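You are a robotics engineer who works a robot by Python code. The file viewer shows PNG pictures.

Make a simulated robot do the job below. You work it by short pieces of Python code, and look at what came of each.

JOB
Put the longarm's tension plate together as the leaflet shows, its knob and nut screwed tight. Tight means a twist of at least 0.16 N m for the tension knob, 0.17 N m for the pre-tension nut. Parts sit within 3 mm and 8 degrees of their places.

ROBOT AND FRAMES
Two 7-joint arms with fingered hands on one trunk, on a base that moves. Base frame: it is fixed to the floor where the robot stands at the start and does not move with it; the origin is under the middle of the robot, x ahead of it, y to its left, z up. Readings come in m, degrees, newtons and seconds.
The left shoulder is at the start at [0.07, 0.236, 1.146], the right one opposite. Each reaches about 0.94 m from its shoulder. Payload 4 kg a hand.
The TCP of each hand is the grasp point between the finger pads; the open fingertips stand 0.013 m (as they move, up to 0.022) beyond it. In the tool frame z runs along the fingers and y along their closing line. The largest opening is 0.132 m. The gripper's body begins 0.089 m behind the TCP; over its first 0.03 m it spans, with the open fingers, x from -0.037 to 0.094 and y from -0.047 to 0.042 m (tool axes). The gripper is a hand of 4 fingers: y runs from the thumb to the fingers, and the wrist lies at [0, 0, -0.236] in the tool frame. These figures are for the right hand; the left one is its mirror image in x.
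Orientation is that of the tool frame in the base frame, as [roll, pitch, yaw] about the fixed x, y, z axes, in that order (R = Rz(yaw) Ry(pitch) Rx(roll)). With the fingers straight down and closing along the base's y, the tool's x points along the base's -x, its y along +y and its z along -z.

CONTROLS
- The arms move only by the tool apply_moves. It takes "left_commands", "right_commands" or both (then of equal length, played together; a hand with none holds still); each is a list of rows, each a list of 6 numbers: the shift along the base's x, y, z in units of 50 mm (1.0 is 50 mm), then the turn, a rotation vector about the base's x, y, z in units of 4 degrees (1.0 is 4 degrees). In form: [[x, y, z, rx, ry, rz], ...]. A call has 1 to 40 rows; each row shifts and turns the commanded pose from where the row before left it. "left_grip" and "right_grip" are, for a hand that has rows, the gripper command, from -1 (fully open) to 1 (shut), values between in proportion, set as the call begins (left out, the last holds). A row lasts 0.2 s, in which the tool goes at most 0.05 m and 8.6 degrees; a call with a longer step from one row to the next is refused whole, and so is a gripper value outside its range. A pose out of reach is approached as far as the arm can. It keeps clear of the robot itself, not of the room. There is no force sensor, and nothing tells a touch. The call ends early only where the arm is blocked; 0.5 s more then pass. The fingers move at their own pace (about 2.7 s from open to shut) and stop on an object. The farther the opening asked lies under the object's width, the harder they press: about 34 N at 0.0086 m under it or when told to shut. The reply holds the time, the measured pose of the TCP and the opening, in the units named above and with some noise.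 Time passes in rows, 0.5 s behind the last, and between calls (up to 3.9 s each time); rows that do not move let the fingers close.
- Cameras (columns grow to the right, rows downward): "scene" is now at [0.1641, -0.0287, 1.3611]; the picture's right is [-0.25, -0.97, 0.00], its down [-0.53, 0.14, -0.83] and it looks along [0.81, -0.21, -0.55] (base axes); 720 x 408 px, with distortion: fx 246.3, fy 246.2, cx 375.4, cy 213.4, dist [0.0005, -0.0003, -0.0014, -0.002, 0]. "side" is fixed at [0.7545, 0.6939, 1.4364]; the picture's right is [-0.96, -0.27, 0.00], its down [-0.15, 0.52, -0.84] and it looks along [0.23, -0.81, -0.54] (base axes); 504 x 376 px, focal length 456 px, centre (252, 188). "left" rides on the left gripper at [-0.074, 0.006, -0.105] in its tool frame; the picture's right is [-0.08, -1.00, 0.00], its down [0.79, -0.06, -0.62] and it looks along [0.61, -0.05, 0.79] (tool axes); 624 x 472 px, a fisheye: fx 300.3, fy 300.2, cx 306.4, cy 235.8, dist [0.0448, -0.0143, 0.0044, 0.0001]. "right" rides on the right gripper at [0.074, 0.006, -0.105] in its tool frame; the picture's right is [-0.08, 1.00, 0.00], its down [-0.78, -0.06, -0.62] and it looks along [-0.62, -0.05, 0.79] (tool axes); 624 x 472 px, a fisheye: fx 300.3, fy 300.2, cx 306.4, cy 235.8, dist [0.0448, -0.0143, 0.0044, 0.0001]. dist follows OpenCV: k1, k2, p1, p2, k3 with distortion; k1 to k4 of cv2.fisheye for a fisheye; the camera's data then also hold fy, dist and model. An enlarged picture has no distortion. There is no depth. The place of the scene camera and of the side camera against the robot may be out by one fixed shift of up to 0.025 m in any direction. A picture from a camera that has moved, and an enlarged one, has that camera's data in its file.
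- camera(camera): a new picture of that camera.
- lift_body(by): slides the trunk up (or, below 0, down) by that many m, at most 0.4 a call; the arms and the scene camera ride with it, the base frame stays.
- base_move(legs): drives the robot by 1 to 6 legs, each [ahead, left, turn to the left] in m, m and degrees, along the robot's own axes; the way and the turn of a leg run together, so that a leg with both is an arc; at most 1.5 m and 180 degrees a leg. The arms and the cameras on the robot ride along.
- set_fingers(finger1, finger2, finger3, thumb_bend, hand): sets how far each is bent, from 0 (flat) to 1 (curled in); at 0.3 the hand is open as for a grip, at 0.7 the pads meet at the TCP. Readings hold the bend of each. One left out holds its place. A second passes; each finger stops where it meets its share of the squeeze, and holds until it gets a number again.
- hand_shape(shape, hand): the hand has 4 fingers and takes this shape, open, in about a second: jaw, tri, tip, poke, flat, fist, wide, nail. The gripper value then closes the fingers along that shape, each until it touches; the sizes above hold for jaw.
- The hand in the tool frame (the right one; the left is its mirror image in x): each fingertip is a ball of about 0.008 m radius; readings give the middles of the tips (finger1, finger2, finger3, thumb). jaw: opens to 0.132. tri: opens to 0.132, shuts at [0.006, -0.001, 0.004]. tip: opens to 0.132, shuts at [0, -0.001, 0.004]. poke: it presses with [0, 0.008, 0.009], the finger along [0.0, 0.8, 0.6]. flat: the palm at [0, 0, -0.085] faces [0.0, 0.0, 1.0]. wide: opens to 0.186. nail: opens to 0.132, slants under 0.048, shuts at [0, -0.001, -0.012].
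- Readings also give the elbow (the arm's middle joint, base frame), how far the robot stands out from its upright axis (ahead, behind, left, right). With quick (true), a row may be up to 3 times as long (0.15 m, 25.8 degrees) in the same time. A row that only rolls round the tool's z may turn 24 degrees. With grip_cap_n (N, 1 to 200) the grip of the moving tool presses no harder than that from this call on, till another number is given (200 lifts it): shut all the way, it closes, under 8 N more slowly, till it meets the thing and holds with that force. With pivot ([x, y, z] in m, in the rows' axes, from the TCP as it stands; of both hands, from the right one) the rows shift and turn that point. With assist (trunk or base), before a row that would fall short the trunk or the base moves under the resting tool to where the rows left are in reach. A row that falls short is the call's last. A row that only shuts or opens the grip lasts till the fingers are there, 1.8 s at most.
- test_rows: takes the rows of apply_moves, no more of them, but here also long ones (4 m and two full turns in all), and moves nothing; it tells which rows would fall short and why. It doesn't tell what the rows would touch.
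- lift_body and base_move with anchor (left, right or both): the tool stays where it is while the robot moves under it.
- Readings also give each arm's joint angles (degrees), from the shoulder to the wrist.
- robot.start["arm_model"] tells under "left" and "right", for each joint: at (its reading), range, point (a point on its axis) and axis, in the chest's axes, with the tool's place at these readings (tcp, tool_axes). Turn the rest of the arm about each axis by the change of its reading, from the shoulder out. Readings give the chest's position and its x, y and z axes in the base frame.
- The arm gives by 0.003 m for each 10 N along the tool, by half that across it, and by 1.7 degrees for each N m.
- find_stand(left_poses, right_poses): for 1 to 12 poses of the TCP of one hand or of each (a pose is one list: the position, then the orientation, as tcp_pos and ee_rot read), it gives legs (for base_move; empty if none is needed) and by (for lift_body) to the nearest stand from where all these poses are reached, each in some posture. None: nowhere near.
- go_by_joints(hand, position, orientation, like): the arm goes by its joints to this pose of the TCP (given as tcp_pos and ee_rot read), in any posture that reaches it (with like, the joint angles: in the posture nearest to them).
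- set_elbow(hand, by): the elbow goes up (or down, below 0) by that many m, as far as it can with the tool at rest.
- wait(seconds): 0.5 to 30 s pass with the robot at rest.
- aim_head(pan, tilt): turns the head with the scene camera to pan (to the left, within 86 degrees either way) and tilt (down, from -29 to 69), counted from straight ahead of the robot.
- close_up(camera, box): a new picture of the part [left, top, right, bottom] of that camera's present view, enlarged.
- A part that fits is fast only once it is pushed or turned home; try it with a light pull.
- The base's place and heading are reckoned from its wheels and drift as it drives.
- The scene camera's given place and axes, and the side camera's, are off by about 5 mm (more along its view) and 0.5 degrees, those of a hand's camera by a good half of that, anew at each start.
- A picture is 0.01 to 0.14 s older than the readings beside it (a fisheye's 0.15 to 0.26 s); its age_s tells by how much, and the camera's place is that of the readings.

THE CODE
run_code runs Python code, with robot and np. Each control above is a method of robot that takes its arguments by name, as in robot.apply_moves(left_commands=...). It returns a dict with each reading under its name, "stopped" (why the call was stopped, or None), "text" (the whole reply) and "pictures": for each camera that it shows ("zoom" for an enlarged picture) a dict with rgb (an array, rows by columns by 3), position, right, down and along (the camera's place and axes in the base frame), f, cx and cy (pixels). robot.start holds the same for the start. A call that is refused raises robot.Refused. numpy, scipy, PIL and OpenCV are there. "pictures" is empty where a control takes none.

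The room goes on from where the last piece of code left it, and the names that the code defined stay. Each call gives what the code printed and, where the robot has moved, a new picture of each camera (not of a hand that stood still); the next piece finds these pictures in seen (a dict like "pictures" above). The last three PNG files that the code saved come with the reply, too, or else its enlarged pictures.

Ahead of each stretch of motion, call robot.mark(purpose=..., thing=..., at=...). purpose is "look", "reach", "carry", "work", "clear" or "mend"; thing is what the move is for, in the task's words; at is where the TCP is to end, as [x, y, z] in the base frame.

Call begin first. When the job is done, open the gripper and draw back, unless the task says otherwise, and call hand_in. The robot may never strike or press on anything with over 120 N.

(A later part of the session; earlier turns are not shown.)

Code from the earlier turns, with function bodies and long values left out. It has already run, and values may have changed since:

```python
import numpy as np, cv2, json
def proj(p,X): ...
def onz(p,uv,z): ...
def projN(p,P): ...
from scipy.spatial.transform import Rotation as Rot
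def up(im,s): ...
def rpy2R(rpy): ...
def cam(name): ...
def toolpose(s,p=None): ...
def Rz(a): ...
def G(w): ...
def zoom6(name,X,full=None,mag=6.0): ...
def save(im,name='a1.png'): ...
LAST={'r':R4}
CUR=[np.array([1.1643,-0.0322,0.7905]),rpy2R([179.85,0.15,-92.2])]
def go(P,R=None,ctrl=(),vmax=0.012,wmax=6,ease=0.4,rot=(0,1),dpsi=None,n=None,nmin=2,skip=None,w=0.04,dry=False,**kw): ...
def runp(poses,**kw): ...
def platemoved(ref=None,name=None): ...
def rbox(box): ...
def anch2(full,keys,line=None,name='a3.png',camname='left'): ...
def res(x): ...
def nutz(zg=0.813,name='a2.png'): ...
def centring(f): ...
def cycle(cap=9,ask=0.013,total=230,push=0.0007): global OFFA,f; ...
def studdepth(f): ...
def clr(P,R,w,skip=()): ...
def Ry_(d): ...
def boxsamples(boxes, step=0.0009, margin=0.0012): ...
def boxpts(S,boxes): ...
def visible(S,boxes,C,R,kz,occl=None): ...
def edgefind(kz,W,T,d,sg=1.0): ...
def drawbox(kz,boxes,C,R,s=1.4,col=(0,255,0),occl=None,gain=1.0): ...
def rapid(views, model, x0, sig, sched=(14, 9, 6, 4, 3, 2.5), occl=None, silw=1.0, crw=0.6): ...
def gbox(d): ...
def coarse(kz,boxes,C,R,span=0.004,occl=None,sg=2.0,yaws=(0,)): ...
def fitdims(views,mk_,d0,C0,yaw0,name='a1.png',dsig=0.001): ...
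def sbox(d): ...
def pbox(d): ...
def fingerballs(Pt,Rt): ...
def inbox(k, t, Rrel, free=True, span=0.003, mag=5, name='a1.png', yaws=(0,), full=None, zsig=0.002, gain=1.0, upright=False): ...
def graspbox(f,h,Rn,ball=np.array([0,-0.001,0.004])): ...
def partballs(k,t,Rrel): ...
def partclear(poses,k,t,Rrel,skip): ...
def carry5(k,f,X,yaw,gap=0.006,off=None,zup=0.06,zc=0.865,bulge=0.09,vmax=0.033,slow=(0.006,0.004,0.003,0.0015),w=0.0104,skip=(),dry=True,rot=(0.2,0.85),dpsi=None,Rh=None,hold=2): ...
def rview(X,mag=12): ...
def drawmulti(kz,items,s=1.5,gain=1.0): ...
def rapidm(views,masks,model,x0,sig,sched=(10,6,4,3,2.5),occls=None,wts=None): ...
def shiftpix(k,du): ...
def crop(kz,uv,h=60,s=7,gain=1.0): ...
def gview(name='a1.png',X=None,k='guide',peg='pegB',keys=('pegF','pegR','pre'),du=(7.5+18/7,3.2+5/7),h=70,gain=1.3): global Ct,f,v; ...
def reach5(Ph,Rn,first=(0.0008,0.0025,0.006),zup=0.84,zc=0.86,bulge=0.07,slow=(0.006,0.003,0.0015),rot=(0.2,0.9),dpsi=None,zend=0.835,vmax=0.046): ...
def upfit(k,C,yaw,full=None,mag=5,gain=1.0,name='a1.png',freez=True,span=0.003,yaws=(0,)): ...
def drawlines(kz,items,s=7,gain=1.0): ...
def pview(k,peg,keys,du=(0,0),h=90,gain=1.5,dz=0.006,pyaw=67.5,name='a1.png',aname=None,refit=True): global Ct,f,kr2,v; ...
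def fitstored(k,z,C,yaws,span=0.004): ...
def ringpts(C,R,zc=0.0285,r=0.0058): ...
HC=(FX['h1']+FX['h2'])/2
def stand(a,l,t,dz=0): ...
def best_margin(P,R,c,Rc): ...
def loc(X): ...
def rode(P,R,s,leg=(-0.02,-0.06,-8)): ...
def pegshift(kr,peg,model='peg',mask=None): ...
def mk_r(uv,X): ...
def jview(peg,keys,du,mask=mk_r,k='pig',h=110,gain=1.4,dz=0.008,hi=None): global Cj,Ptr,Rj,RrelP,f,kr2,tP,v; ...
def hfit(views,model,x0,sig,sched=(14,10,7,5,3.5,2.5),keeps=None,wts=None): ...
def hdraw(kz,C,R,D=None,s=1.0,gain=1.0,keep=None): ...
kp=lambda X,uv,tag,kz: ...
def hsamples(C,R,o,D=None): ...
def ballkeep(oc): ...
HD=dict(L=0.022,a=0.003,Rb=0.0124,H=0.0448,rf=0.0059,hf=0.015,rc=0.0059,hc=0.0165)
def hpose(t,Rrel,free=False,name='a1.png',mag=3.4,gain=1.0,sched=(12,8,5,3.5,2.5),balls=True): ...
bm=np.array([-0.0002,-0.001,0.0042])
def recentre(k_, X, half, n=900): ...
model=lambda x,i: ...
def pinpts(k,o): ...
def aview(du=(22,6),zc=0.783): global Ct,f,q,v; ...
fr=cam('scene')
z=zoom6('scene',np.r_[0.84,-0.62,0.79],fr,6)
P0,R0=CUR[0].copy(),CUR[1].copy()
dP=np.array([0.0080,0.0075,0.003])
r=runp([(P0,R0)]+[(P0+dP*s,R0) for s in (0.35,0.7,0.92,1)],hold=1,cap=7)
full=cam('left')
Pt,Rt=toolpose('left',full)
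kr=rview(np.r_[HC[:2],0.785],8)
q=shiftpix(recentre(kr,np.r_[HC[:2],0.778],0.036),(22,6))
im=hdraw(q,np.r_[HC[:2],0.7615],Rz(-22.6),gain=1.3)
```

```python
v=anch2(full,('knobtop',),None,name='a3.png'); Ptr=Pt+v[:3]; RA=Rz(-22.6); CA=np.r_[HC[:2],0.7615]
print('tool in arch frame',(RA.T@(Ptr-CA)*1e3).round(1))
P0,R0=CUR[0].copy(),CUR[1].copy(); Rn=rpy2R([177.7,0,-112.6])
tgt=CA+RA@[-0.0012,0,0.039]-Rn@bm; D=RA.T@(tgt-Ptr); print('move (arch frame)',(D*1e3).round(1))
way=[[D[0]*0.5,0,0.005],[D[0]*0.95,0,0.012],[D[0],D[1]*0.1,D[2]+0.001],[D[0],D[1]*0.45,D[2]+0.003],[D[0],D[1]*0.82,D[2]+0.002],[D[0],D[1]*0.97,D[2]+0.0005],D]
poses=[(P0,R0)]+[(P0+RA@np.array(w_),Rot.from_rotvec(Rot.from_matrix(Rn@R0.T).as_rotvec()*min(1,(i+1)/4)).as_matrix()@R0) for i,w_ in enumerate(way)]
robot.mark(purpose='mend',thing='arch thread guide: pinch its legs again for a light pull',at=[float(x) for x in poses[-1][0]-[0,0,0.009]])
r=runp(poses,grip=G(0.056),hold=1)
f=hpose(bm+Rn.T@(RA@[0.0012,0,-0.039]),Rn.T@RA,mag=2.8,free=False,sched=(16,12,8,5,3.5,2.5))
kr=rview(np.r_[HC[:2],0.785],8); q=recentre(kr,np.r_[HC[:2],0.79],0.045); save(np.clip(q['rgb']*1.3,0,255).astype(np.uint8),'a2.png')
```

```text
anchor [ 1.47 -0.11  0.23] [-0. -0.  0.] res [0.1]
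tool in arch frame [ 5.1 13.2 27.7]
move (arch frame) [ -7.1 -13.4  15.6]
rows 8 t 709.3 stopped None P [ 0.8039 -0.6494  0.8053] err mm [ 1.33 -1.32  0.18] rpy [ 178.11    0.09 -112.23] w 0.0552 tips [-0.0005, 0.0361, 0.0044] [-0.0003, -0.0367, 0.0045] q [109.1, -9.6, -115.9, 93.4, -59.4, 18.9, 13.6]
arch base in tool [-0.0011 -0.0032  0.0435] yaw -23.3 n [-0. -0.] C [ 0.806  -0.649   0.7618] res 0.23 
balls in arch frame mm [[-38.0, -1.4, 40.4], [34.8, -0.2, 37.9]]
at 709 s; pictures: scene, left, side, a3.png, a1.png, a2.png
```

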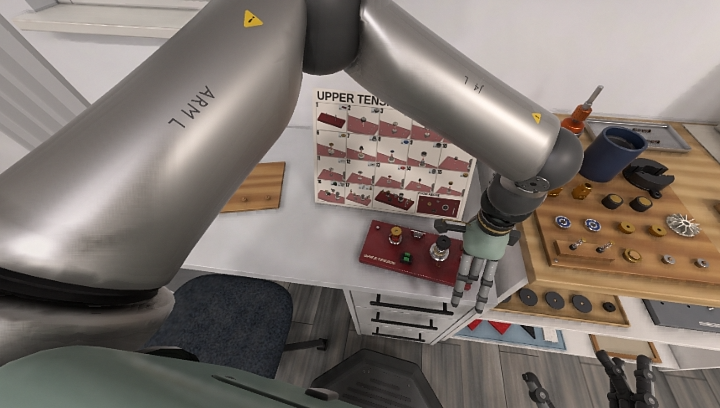

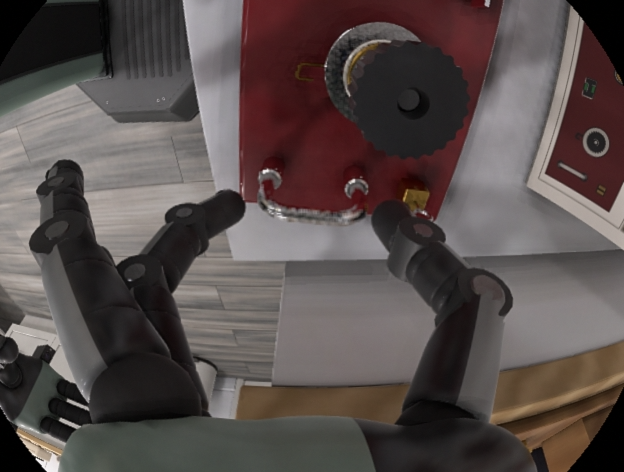

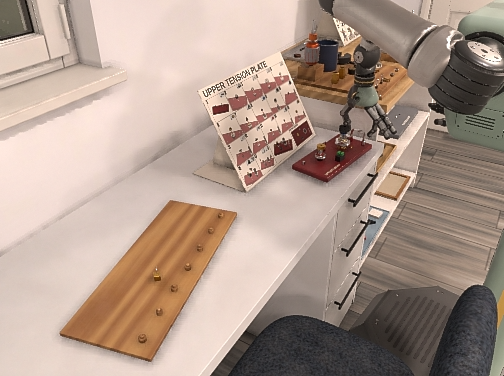

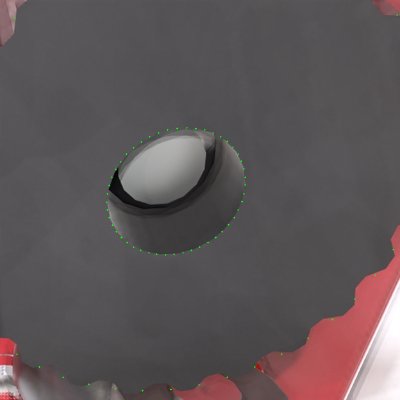

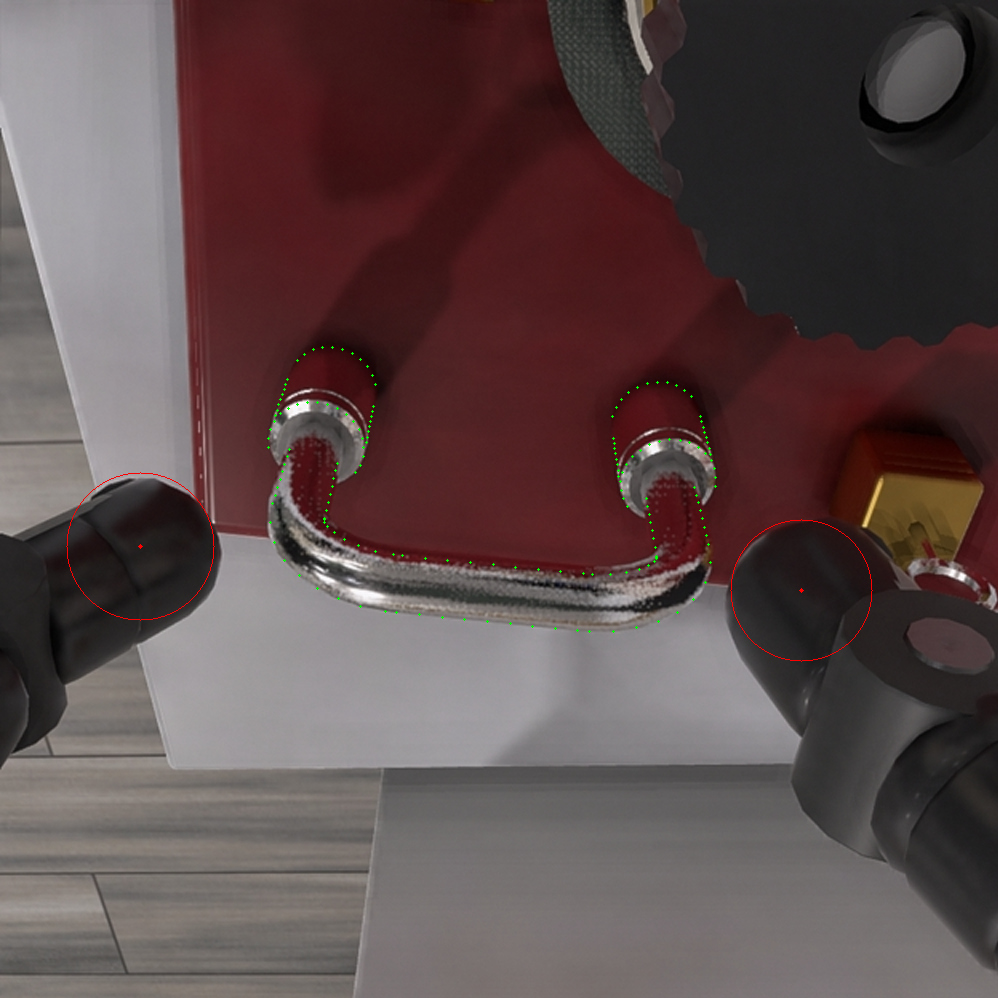

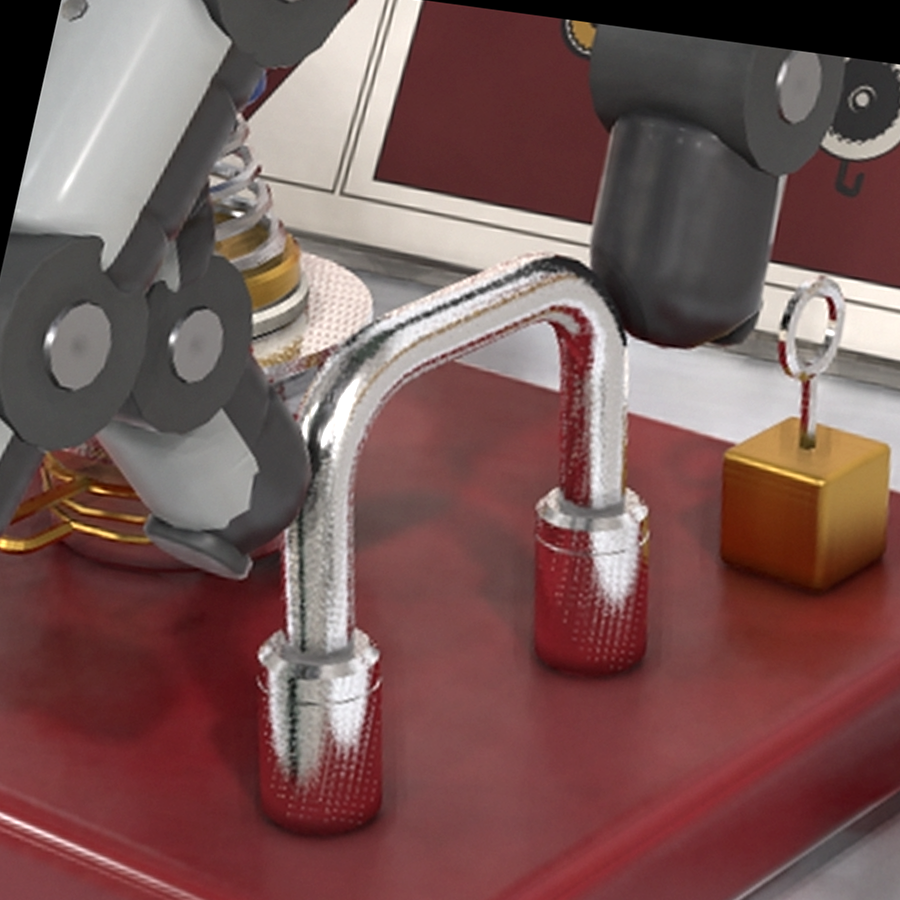

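```python
def acheck(name='a2.png'):
    kr=rview(np.r_[HC[:2],0.785],7); q=recentre(kr,f['C']+[0,0,0.025],0.04)
    model=lambda x,i:(f['C']+np.array(q['right'])*x[0]+np.array(q['down'])*x[1],f['Rw'],HD)
    best=None
    for a0 in (-0.001,0.0005,0.002,0.0035):
        for b0 in (-0.001,0.0005,0.002,0.0035):
            X,T,tag=hsamples(*model([a0,b0],0)[:2],q['position']); m=np.isin(tag,(0,3))|((tag==1)&((X-f['C'])@f['Rw'][:,0]>0))
            qq,n,w=edgefind(q,X[m],T[m],9); s=(w*np.exp(-(((projN(q,X[m])[0]-qq)*n).sum(1)/7)**2)).sum()
            if best is None or s>best[0]: best=(s,a0,b0)
    x,e=hfit([q],model,np.array(best[1:]),[0.002,0.002],sched=(10,8,6),keeps=[lambda X,uv,tag,kz:np.isin(tag,(0,3))]); print('right shift',x,round(e,2))
    sh=model(x,0)[0]-f['C']; im=hdraw(q,f['C']+sh,f['Rw'],gain=1.3)
    tp=np.array(LAST['r']['left_fingertips']); tp[1,0]=0; tp[3,0]=0
    for p,rr in zip(tp[[1,3]],(0.008,0.0093)):
        X=f['P']+f['R']@p+sh; u=np.array(proj(q,X)); cv2.circle(im,tuple(int(a_) for a_ in u),int(rr*q['f']/np.linalg.norm(X-q['position'])),(255,255,0),1)
    save(im,name)
dA=np.array([0.0012,0.0009,-0.0108]); Rn=Rz(-0.9)@CUR[1]; P0=CUR[0].copy(); RA=f['Rw']
poses=[(P0,CUR[1])]+[(P0+RA@(dA*[s,s,z]),Rn) for s,z in ((0.8,0.08),(1,0.3),(1,0.62),(1,0.88),(1,1))]
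r=runp(poses,hold=1)
f=hpose(f['t']-f['Rrel']@dA,Rn.T@RA,mag=2.8); acheck()
```

```text
rows 6 t 711.0 stopped None P [ 0.8059 -0.6491  0.7937] err mm [ 1.87 -1.37 -0.68] rpy [ 178.08    0.06 -113.17] w 0.0552 tips [-0.0005, 0.0361, 0.0044] [-0.0003, -0.0367, 0.0045] q [108.1, -9.8, -116.9, 93.0, -58.8, 18.1, 12.4]
arch base in tool [ 0.001  -0.0025  0.0337] yaw -23.7 n [0. 0.] C [ 0.8068 -0.6505  0.7599] res 0.3 
balls in arch frame mm [[-37.6, 1.1, 30.6], [35.1, 1.6, 28.1]]
right shift [ 0.0008 -0.0009] 0.77
at 711 s; pictures: scene, left, side, a1.png, a2.png
```

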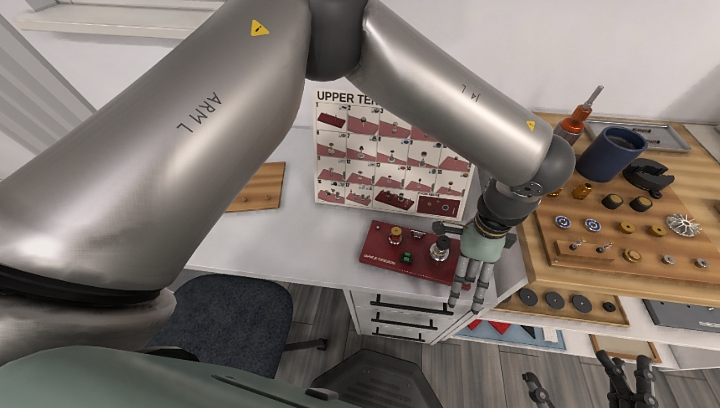

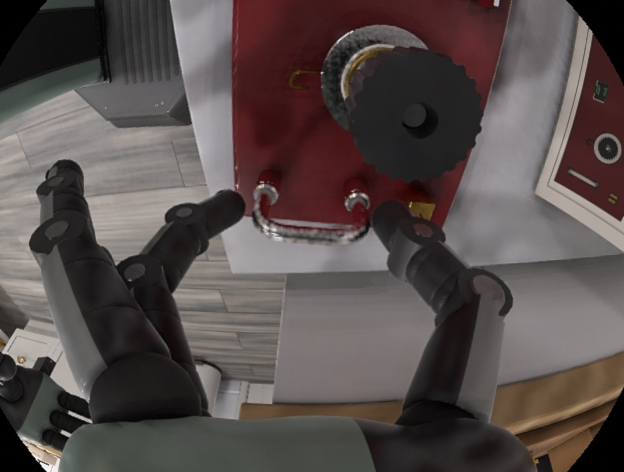

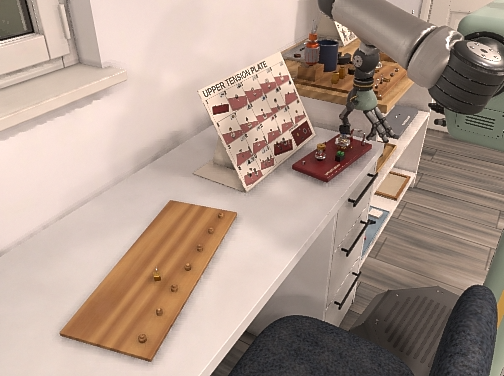

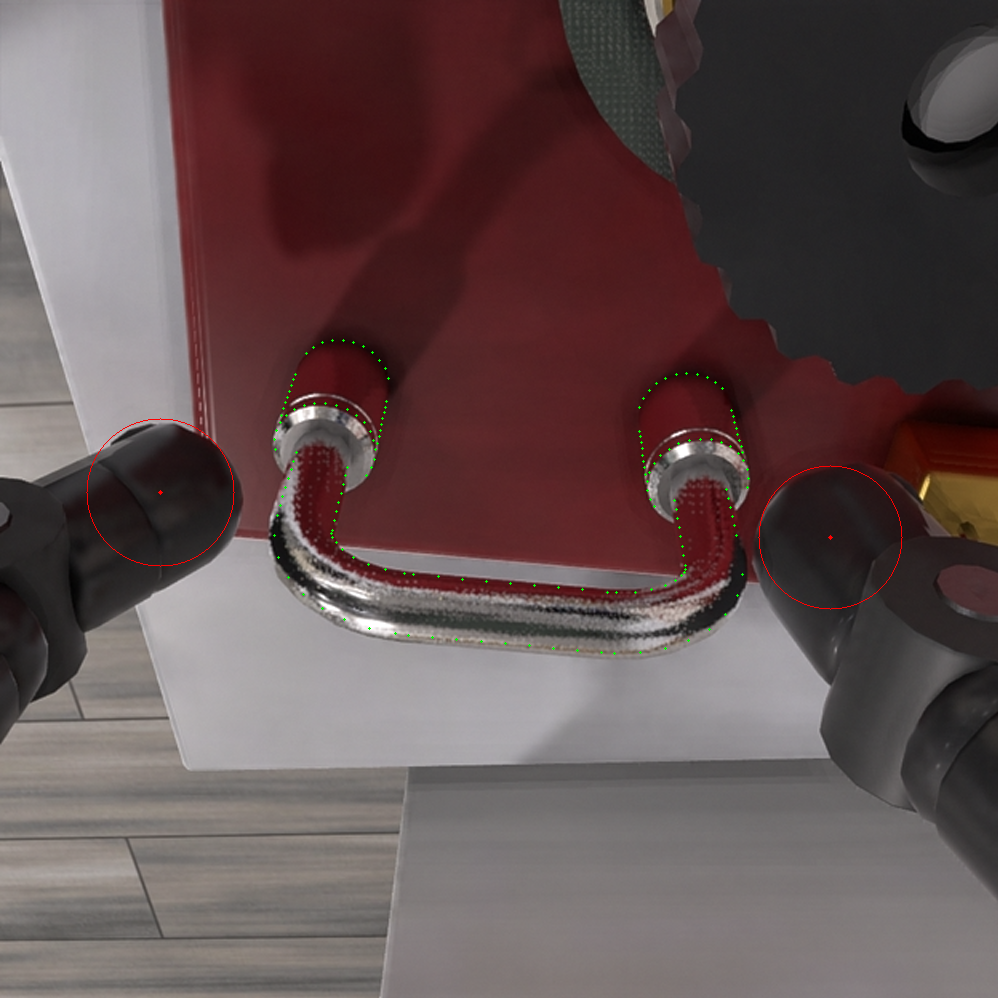

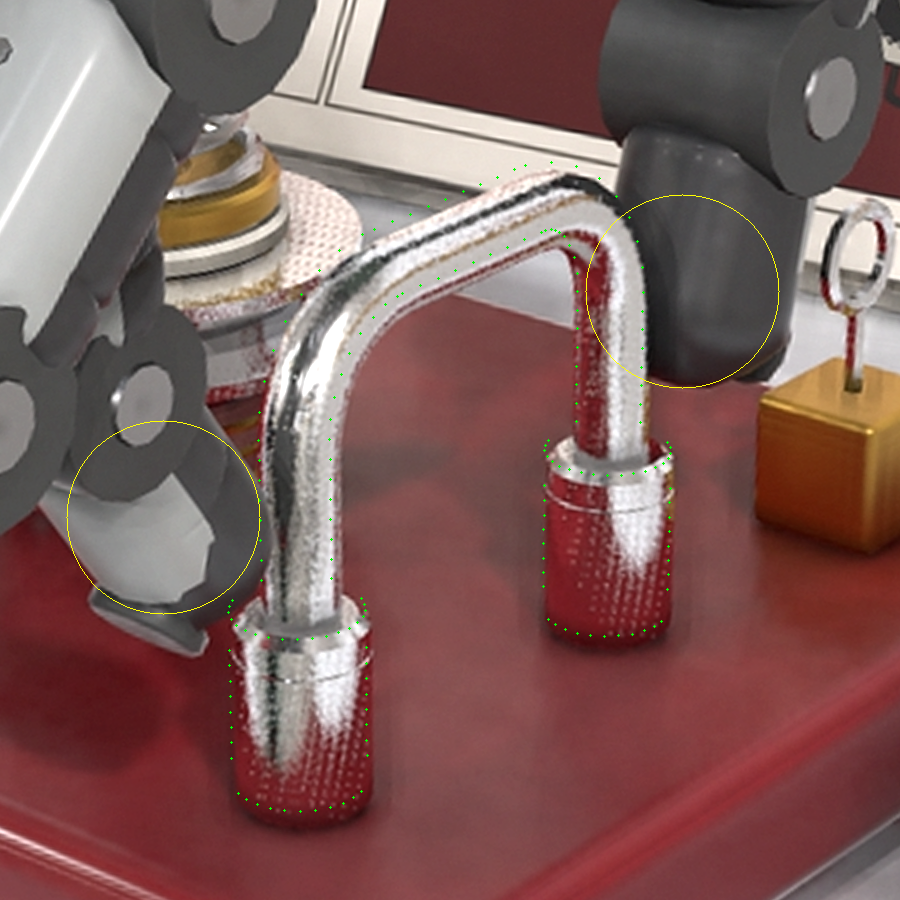

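```python
P0,R0=CUR[0].copy(),CUR[1].copy(); P1=P0+f['Rw']@[0.0009,0,-0.0004]
r=runp([(P0,R0)]+[(P1,R0)]*7,grip=G(0.042),cap=3)
f=hpose(f['t'],f['Rrel'],mag=2.8)
kr=rview(np.r_[HC[:2],0.785],7); qA=recentre(kr,np.r_[HC[:2],0.785],0.04); save(np.clip(qA['rgb']*1.3,0,255).astype(np.uint8),'a2.png')
```

```text
rows 7 t 712.9 stopped None P [ 0.8057 -0.65    0.7948] err mm [ 0.87 -1.93  0.84] rpy [ 178.13    0.12 -113.17] w 0.0465 tips [0.0, 0.0313, 0.005] [0.0003, -0.0332, 0.0029] q [108.0, -10.0, -117.0, 92.7, -58.7, 18.1, 12.2]
arch base in tool [ 0.0012 -0.0017  0.0336] yaw -23.5 n [0. 0.] C [ 0.8059 -0.6513  0.7611] res 0.31 
balls in arch frame mm [[-32.1, 1.0, 29.7], [32.4, 1.0, 29.7]]
at 713 s; pictures: scene, left, side, a1.png, a2.png
```

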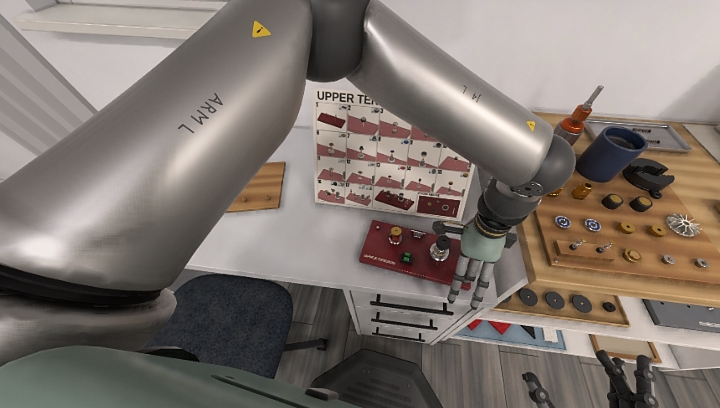

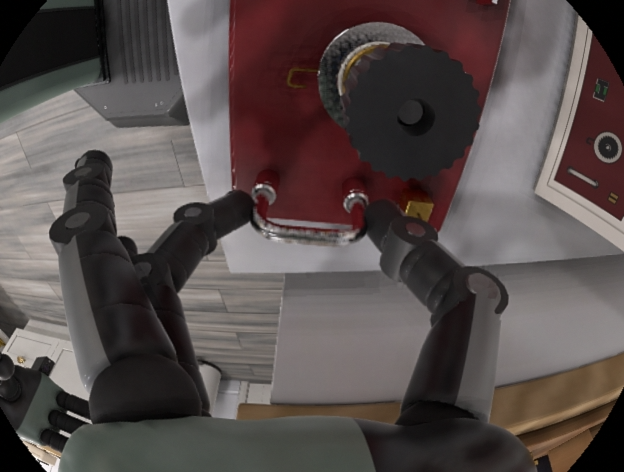

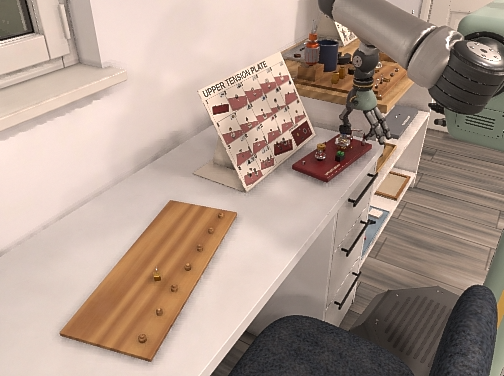

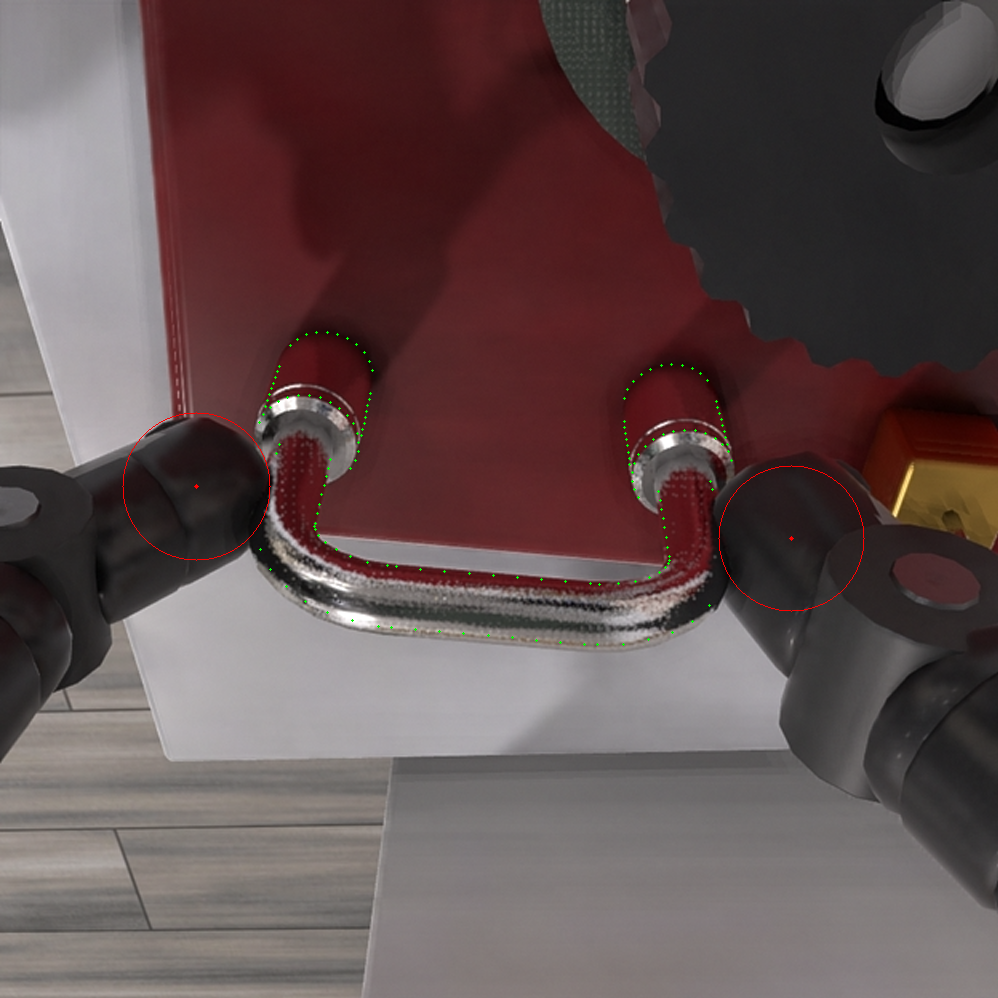

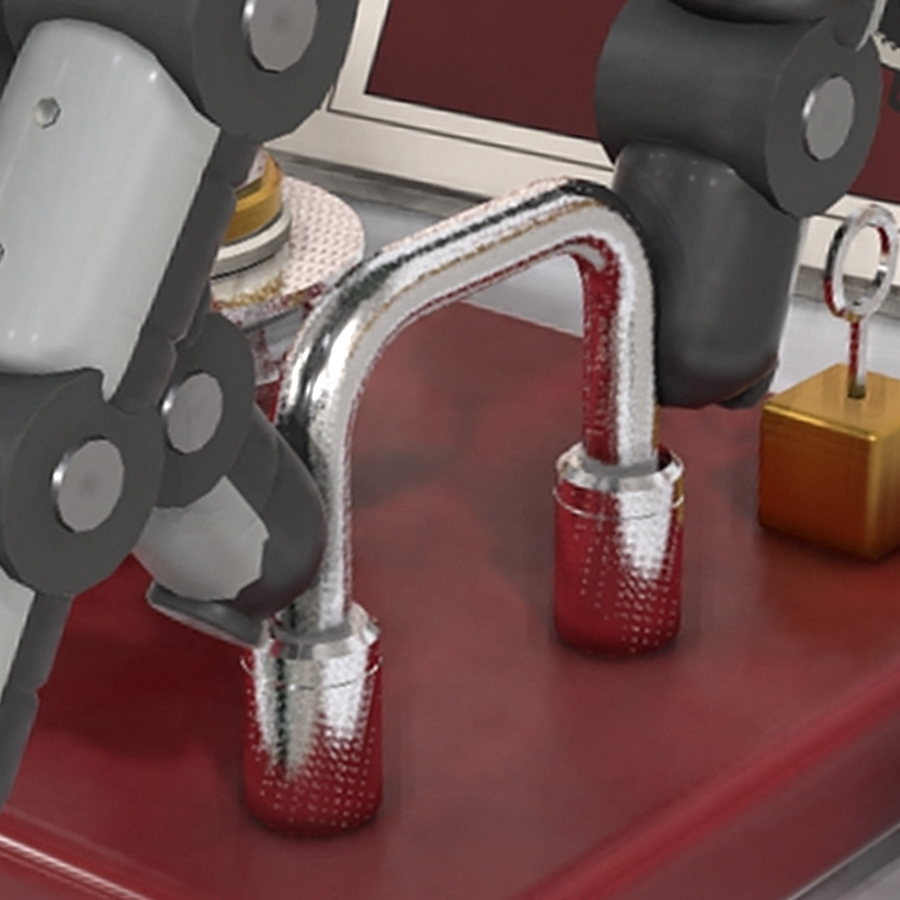

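```python
robot.mark(purpose='work',thing='light pull on the arch guide',at=[float(x) for x in CUR[0]+[0,0,0.0045]])
r=go(CUR[0]+[0,0,0.0045],vmax=0.0016,hold=1)
f=hpose(f['t'],f['Rrel'],mag=2.8,free=True)
kr=rview(np.r_[HC[:2],0.785],7); qB=recentre(kr,np.r_[HC[:2],0.785],0.04); save(np.clip(qB['rgb']*1.3,0,255).astype(np.uint8),'a2.png')
```

```text
rows 6 t 714.2 stopped None P [ 0.8059 -0.6501  0.7978] err mm [ 0.99 -1.97 -0.68] rpy [ 178.01    0.22 -113.21] w 0.0466 tips [0.0, 0.0313, 0.005] [0.0003, -0.0332, 0.0029] q [108.4, -9.9, -116.6, 92.7, -59.1, 18.5, 12.2]
arch base in tool [ 0.0008 -0.0013  0.0337] yaw -23.5 n [ 0.6 -0.3] C [ 0.8057 -0.6508  0.7641] res 0.17 
balls in arch frame mm [[-31.9, 0.6, 29.4], [32.6, 0.6, 30.1]]
at 714 s; pictures: scene, left, side, a1.png, a2.png
```

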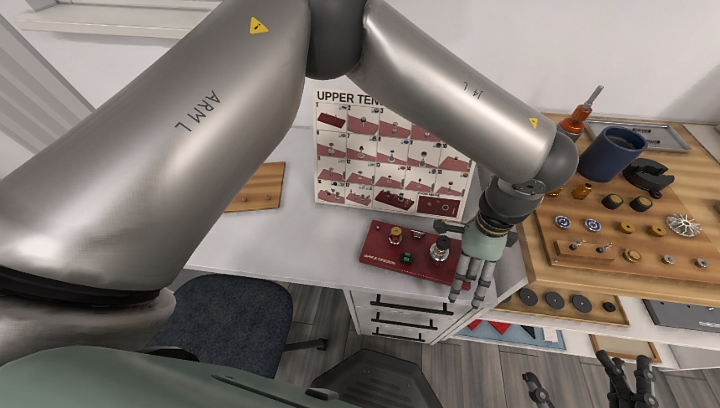

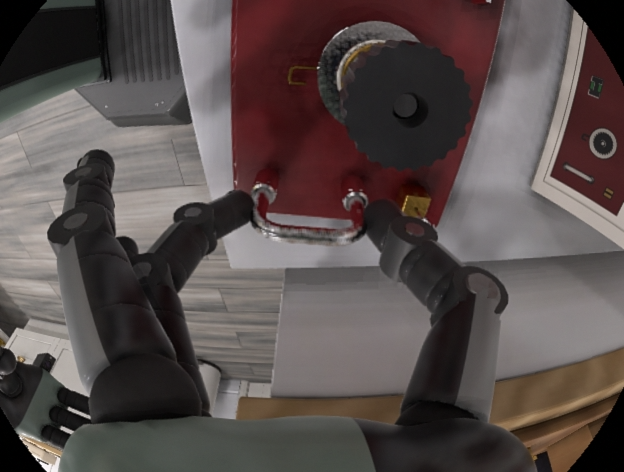

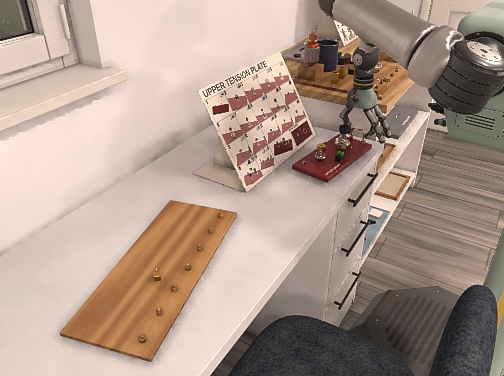

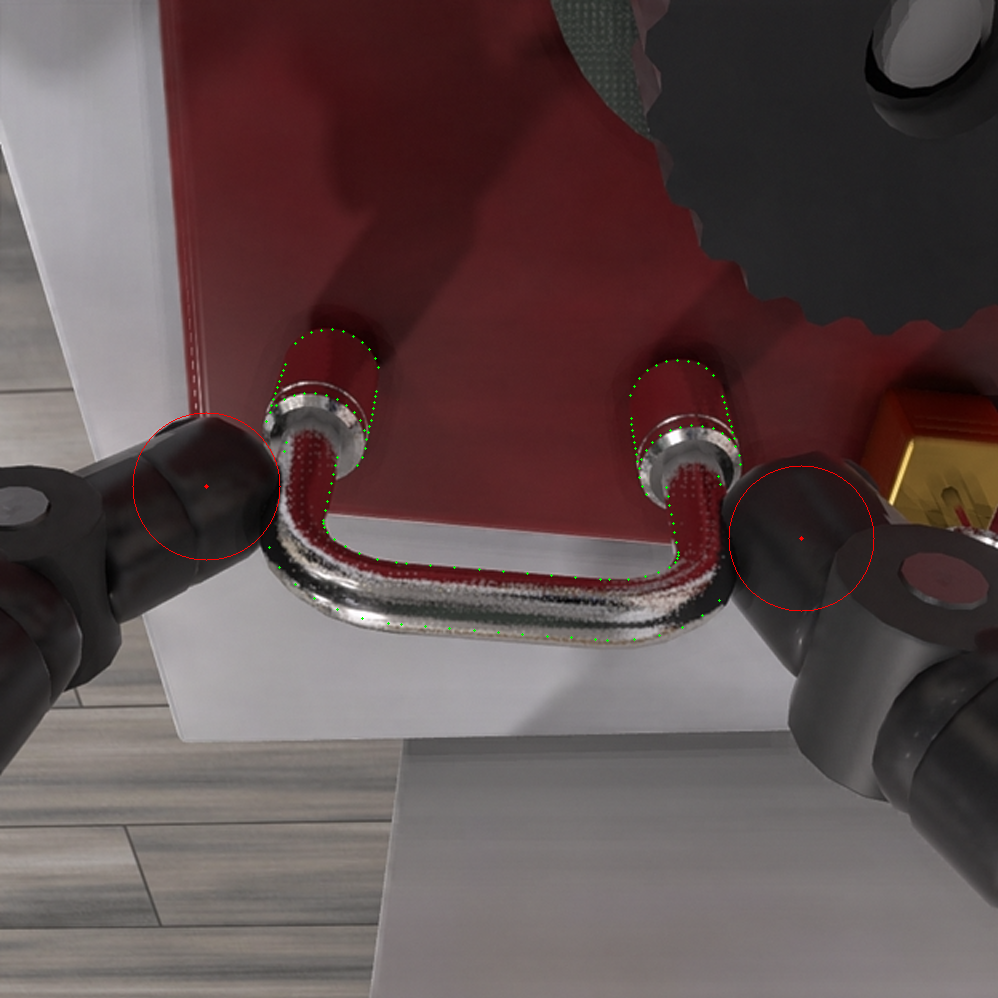

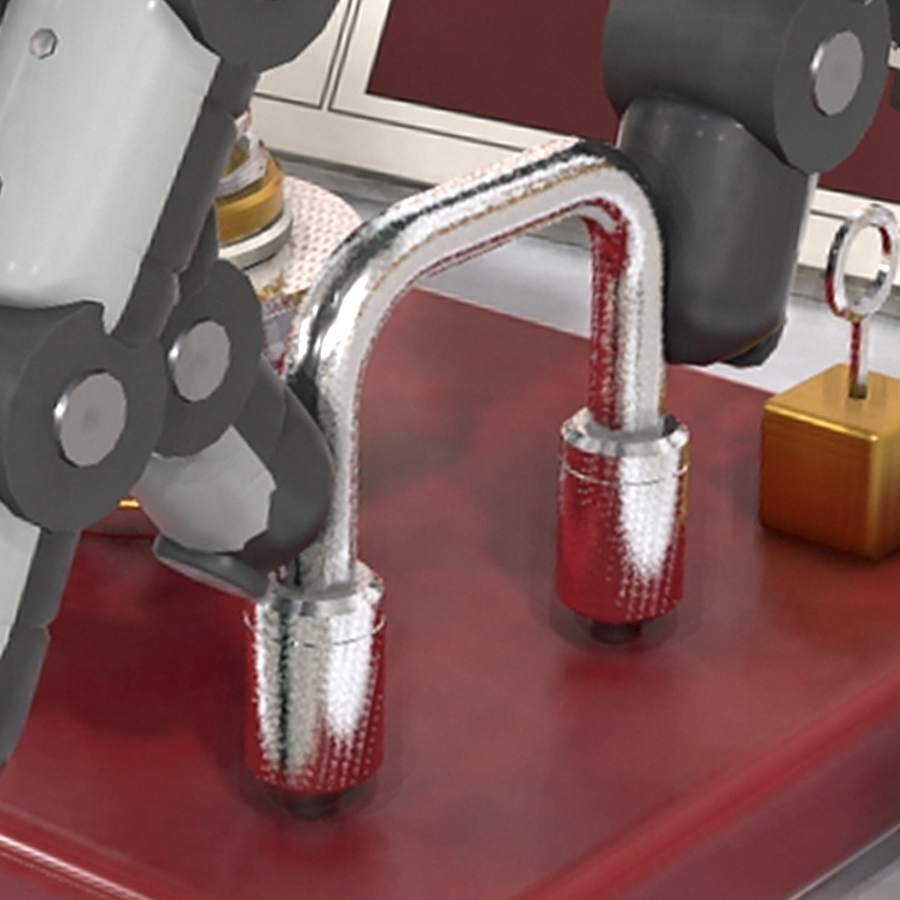

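```python
robot.mark(purpose='work',thing='lift the arch guide clear to press it home again',at=[float(x) for x in CUR[0]+[0,0,0.0125]])
r=go(CUR[0]+[0,0.0002,0.0125],vmax=0.004,hold=1,grip=G(0.034),cap=8)
f=hpose(f['t'],f['Rrel'],mag=2.8,free=True)
kr=rview(np.r_[HC[:2],0.785],7); qB=recentre(kr,np.r_[HC[:2],0.78],0.034); save(np.clip(qB['rgb']*1.3,0,255).astype(np.uint8),'a2.png')
```

```text
rows 6 t 715.5 stopped None P [ 0.8063 -0.6504  0.8114] err mm [ 1.46 -2.54  0.4 ] rpy [ 178.02    0.08 -113.17] w 0.0447 tips [0.0, 0.0313, 0.005] [0.0004, -0.0321, 0.0047] q [109.6, -9.4, -115.5, 93.2, -59.8, 19.5, 12.3]
arch base in tool [ 0.0008 -0.0013  0.0336] yaw -23.5 n [ 0.8 -0. ] C [ 0.8061 -0.6512  0.7777] res 0.16 
balls in arch frame mm [[-32.0, 0.5, 29.3], [31.4, 0.4, 28.3]]
at 716 s; pictures: scene, left, side, a1.png, a2.png
```

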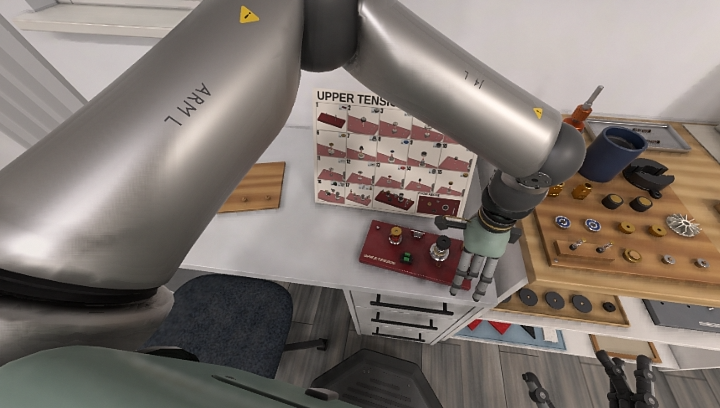

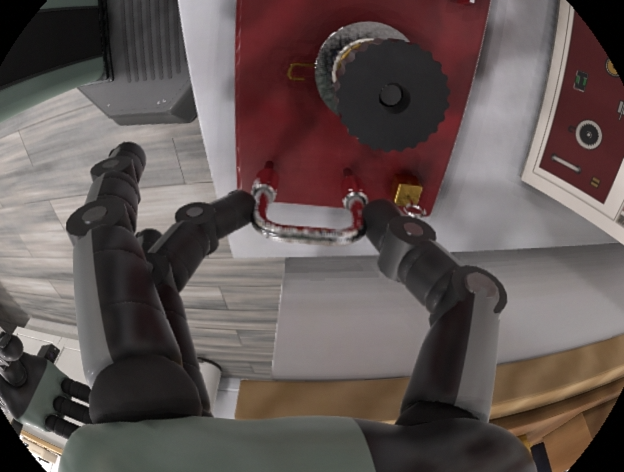

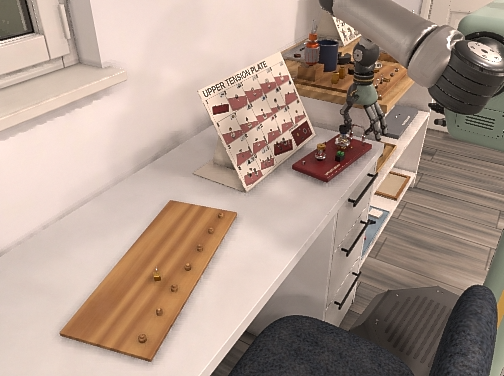

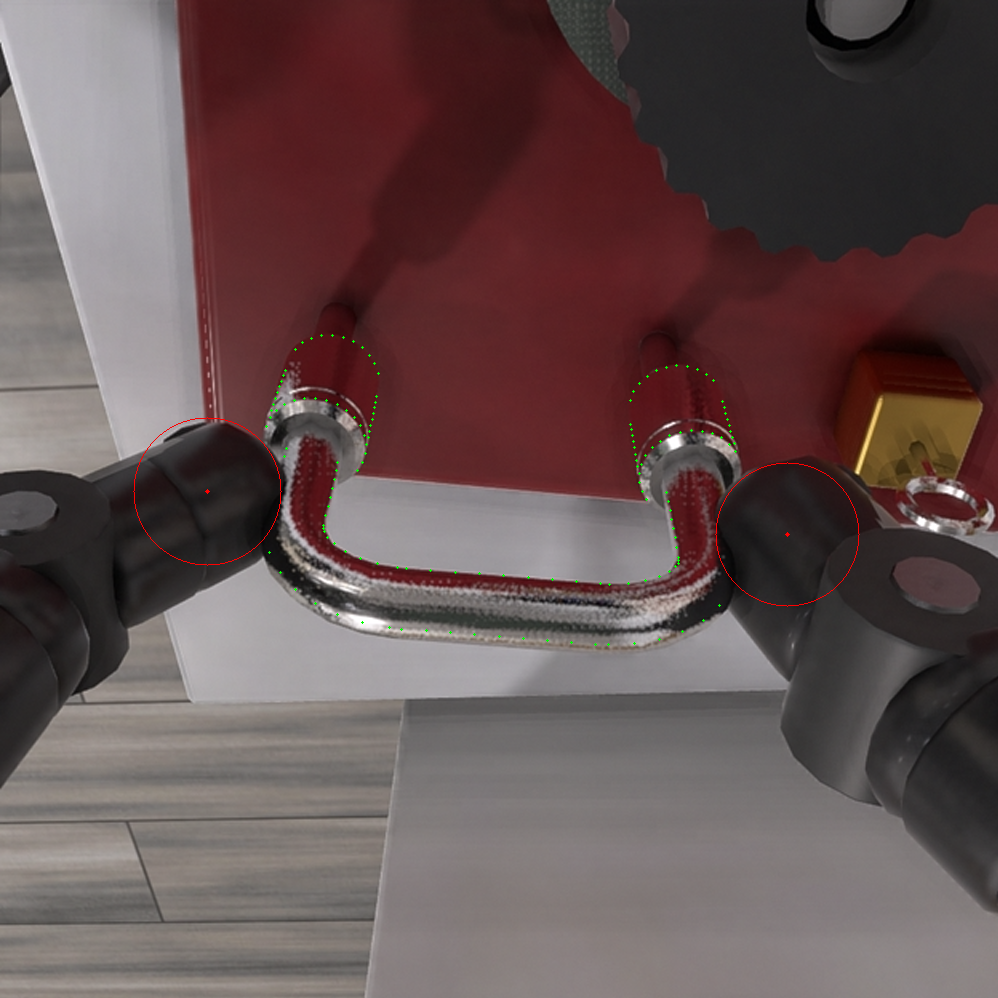

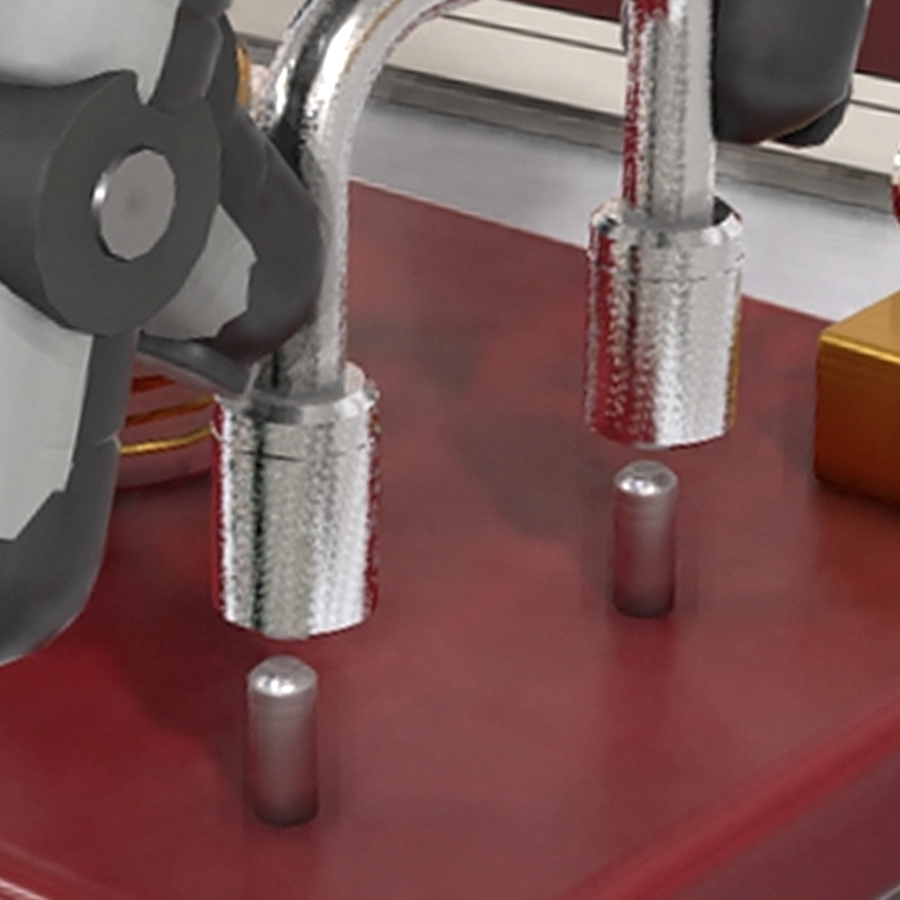

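```python
pp=[f['Rw'].T@(onz(f['kz'],np.array(u)/1.6,f['C'][2]-0.0155)-f['C']) for u in ((337.5,322),(657,349))]
print((np.array(pp)*1e3).round(2))
RA=Rz(-23.4); ex=np.mean(pp,0)[0]-0.0155*np.tan(np.radians(0.74))*1
rt=np.array(qB['right']); ax,ay=RA[:,0]@rt,RA[:,1]@rt
mid=RA.T@(np.mean([onz(f['kz'],np.array(u)/1.6,f['C'][2]-0.0155) for u in ((337.5,322),(657,349))],0)-f['C']); ex=mid[0]; ey=(-0.001-ax*ex)/ay; print('move arch x,y mm',ex*1e3,ey*1e3,mid*1e3)
```

```text
[[-23.21   0.41 -15.82]
 [ 20.93   0.83 -15.21]]
move arch x,y mm -1.3515767902880471 0.1906481698142509 [ -1.3516   0.5414 -15.5   ]
at 716 s; pictures: none, as the robot has not moved
```

```python
P0,R0=CUR[0].copy(),CUR[1].copy(); dxy=RA@[-0.0011,0.0003,0]; poses=[(P0,R0)]
for s,d in ((0.6,0.0008),(1,0.0024),(1,0.0046),(1,0.0074),(1,0.0105),(1,0.0135),(1,0.0158),(1,0.0176),(1,0.0189),(1,0.0197)):
    poses.append((P0+dxy*s-[0,0,d],R0))
robot.mark(purpose='work',thing='press the arch guide home on its pins',at=[float(x) for x in poses[-1][0]])
r=runp(poses,hold=0,cap=12)
f=hpose(f['t'],f['Rrel'],mag=2.8,free=True)
v=anch2(f['full'],('knobtop',),None,name=None); print('true-cmd',((f['P']+v[:3]-CUR[0])*1e3).round(2))
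kr=rview(np.r_[HC[:2],0.785],7); qA=recentre(kr,np.r_[HC[:2],0.785],0.04); save(np.clip(qA['rgb']*1.3,0,255).astype(np.uint8),'a2.png')
```

```text
rows 10 t 717.8 stopped None P [ 0.8044 -0.6472  0.7932] err mm [ 0.37 -0.03  1.91] rpy [ 178.18    0.16 -113.17] w 0.0441 tips [-0.0005, 0.0301, 0.0046] [0.0, -0.0313, 0.0025] q [107.7, -9.9, -116.7, 92.8, -59.1, 17.7, 12.2]
arch base in tool [ 0.0016 -0.0014  0.0327] yaw -23.6 n [0.8 1. ] C [ 0.8041 -0.6487  0.7604] res 0.15 
balls in arch frame mm [[-30.8, 1.1, 29.0], [30.7, 1.1, 29.5]]
anchor [ 2.36 -1.04  0.92] [-0. -0.  0.] res [0.2]
true-cmd [ 2.73 -1.08  2.82]
at 718 s; pictures: scene, left, side, a1.png, a2.png
```

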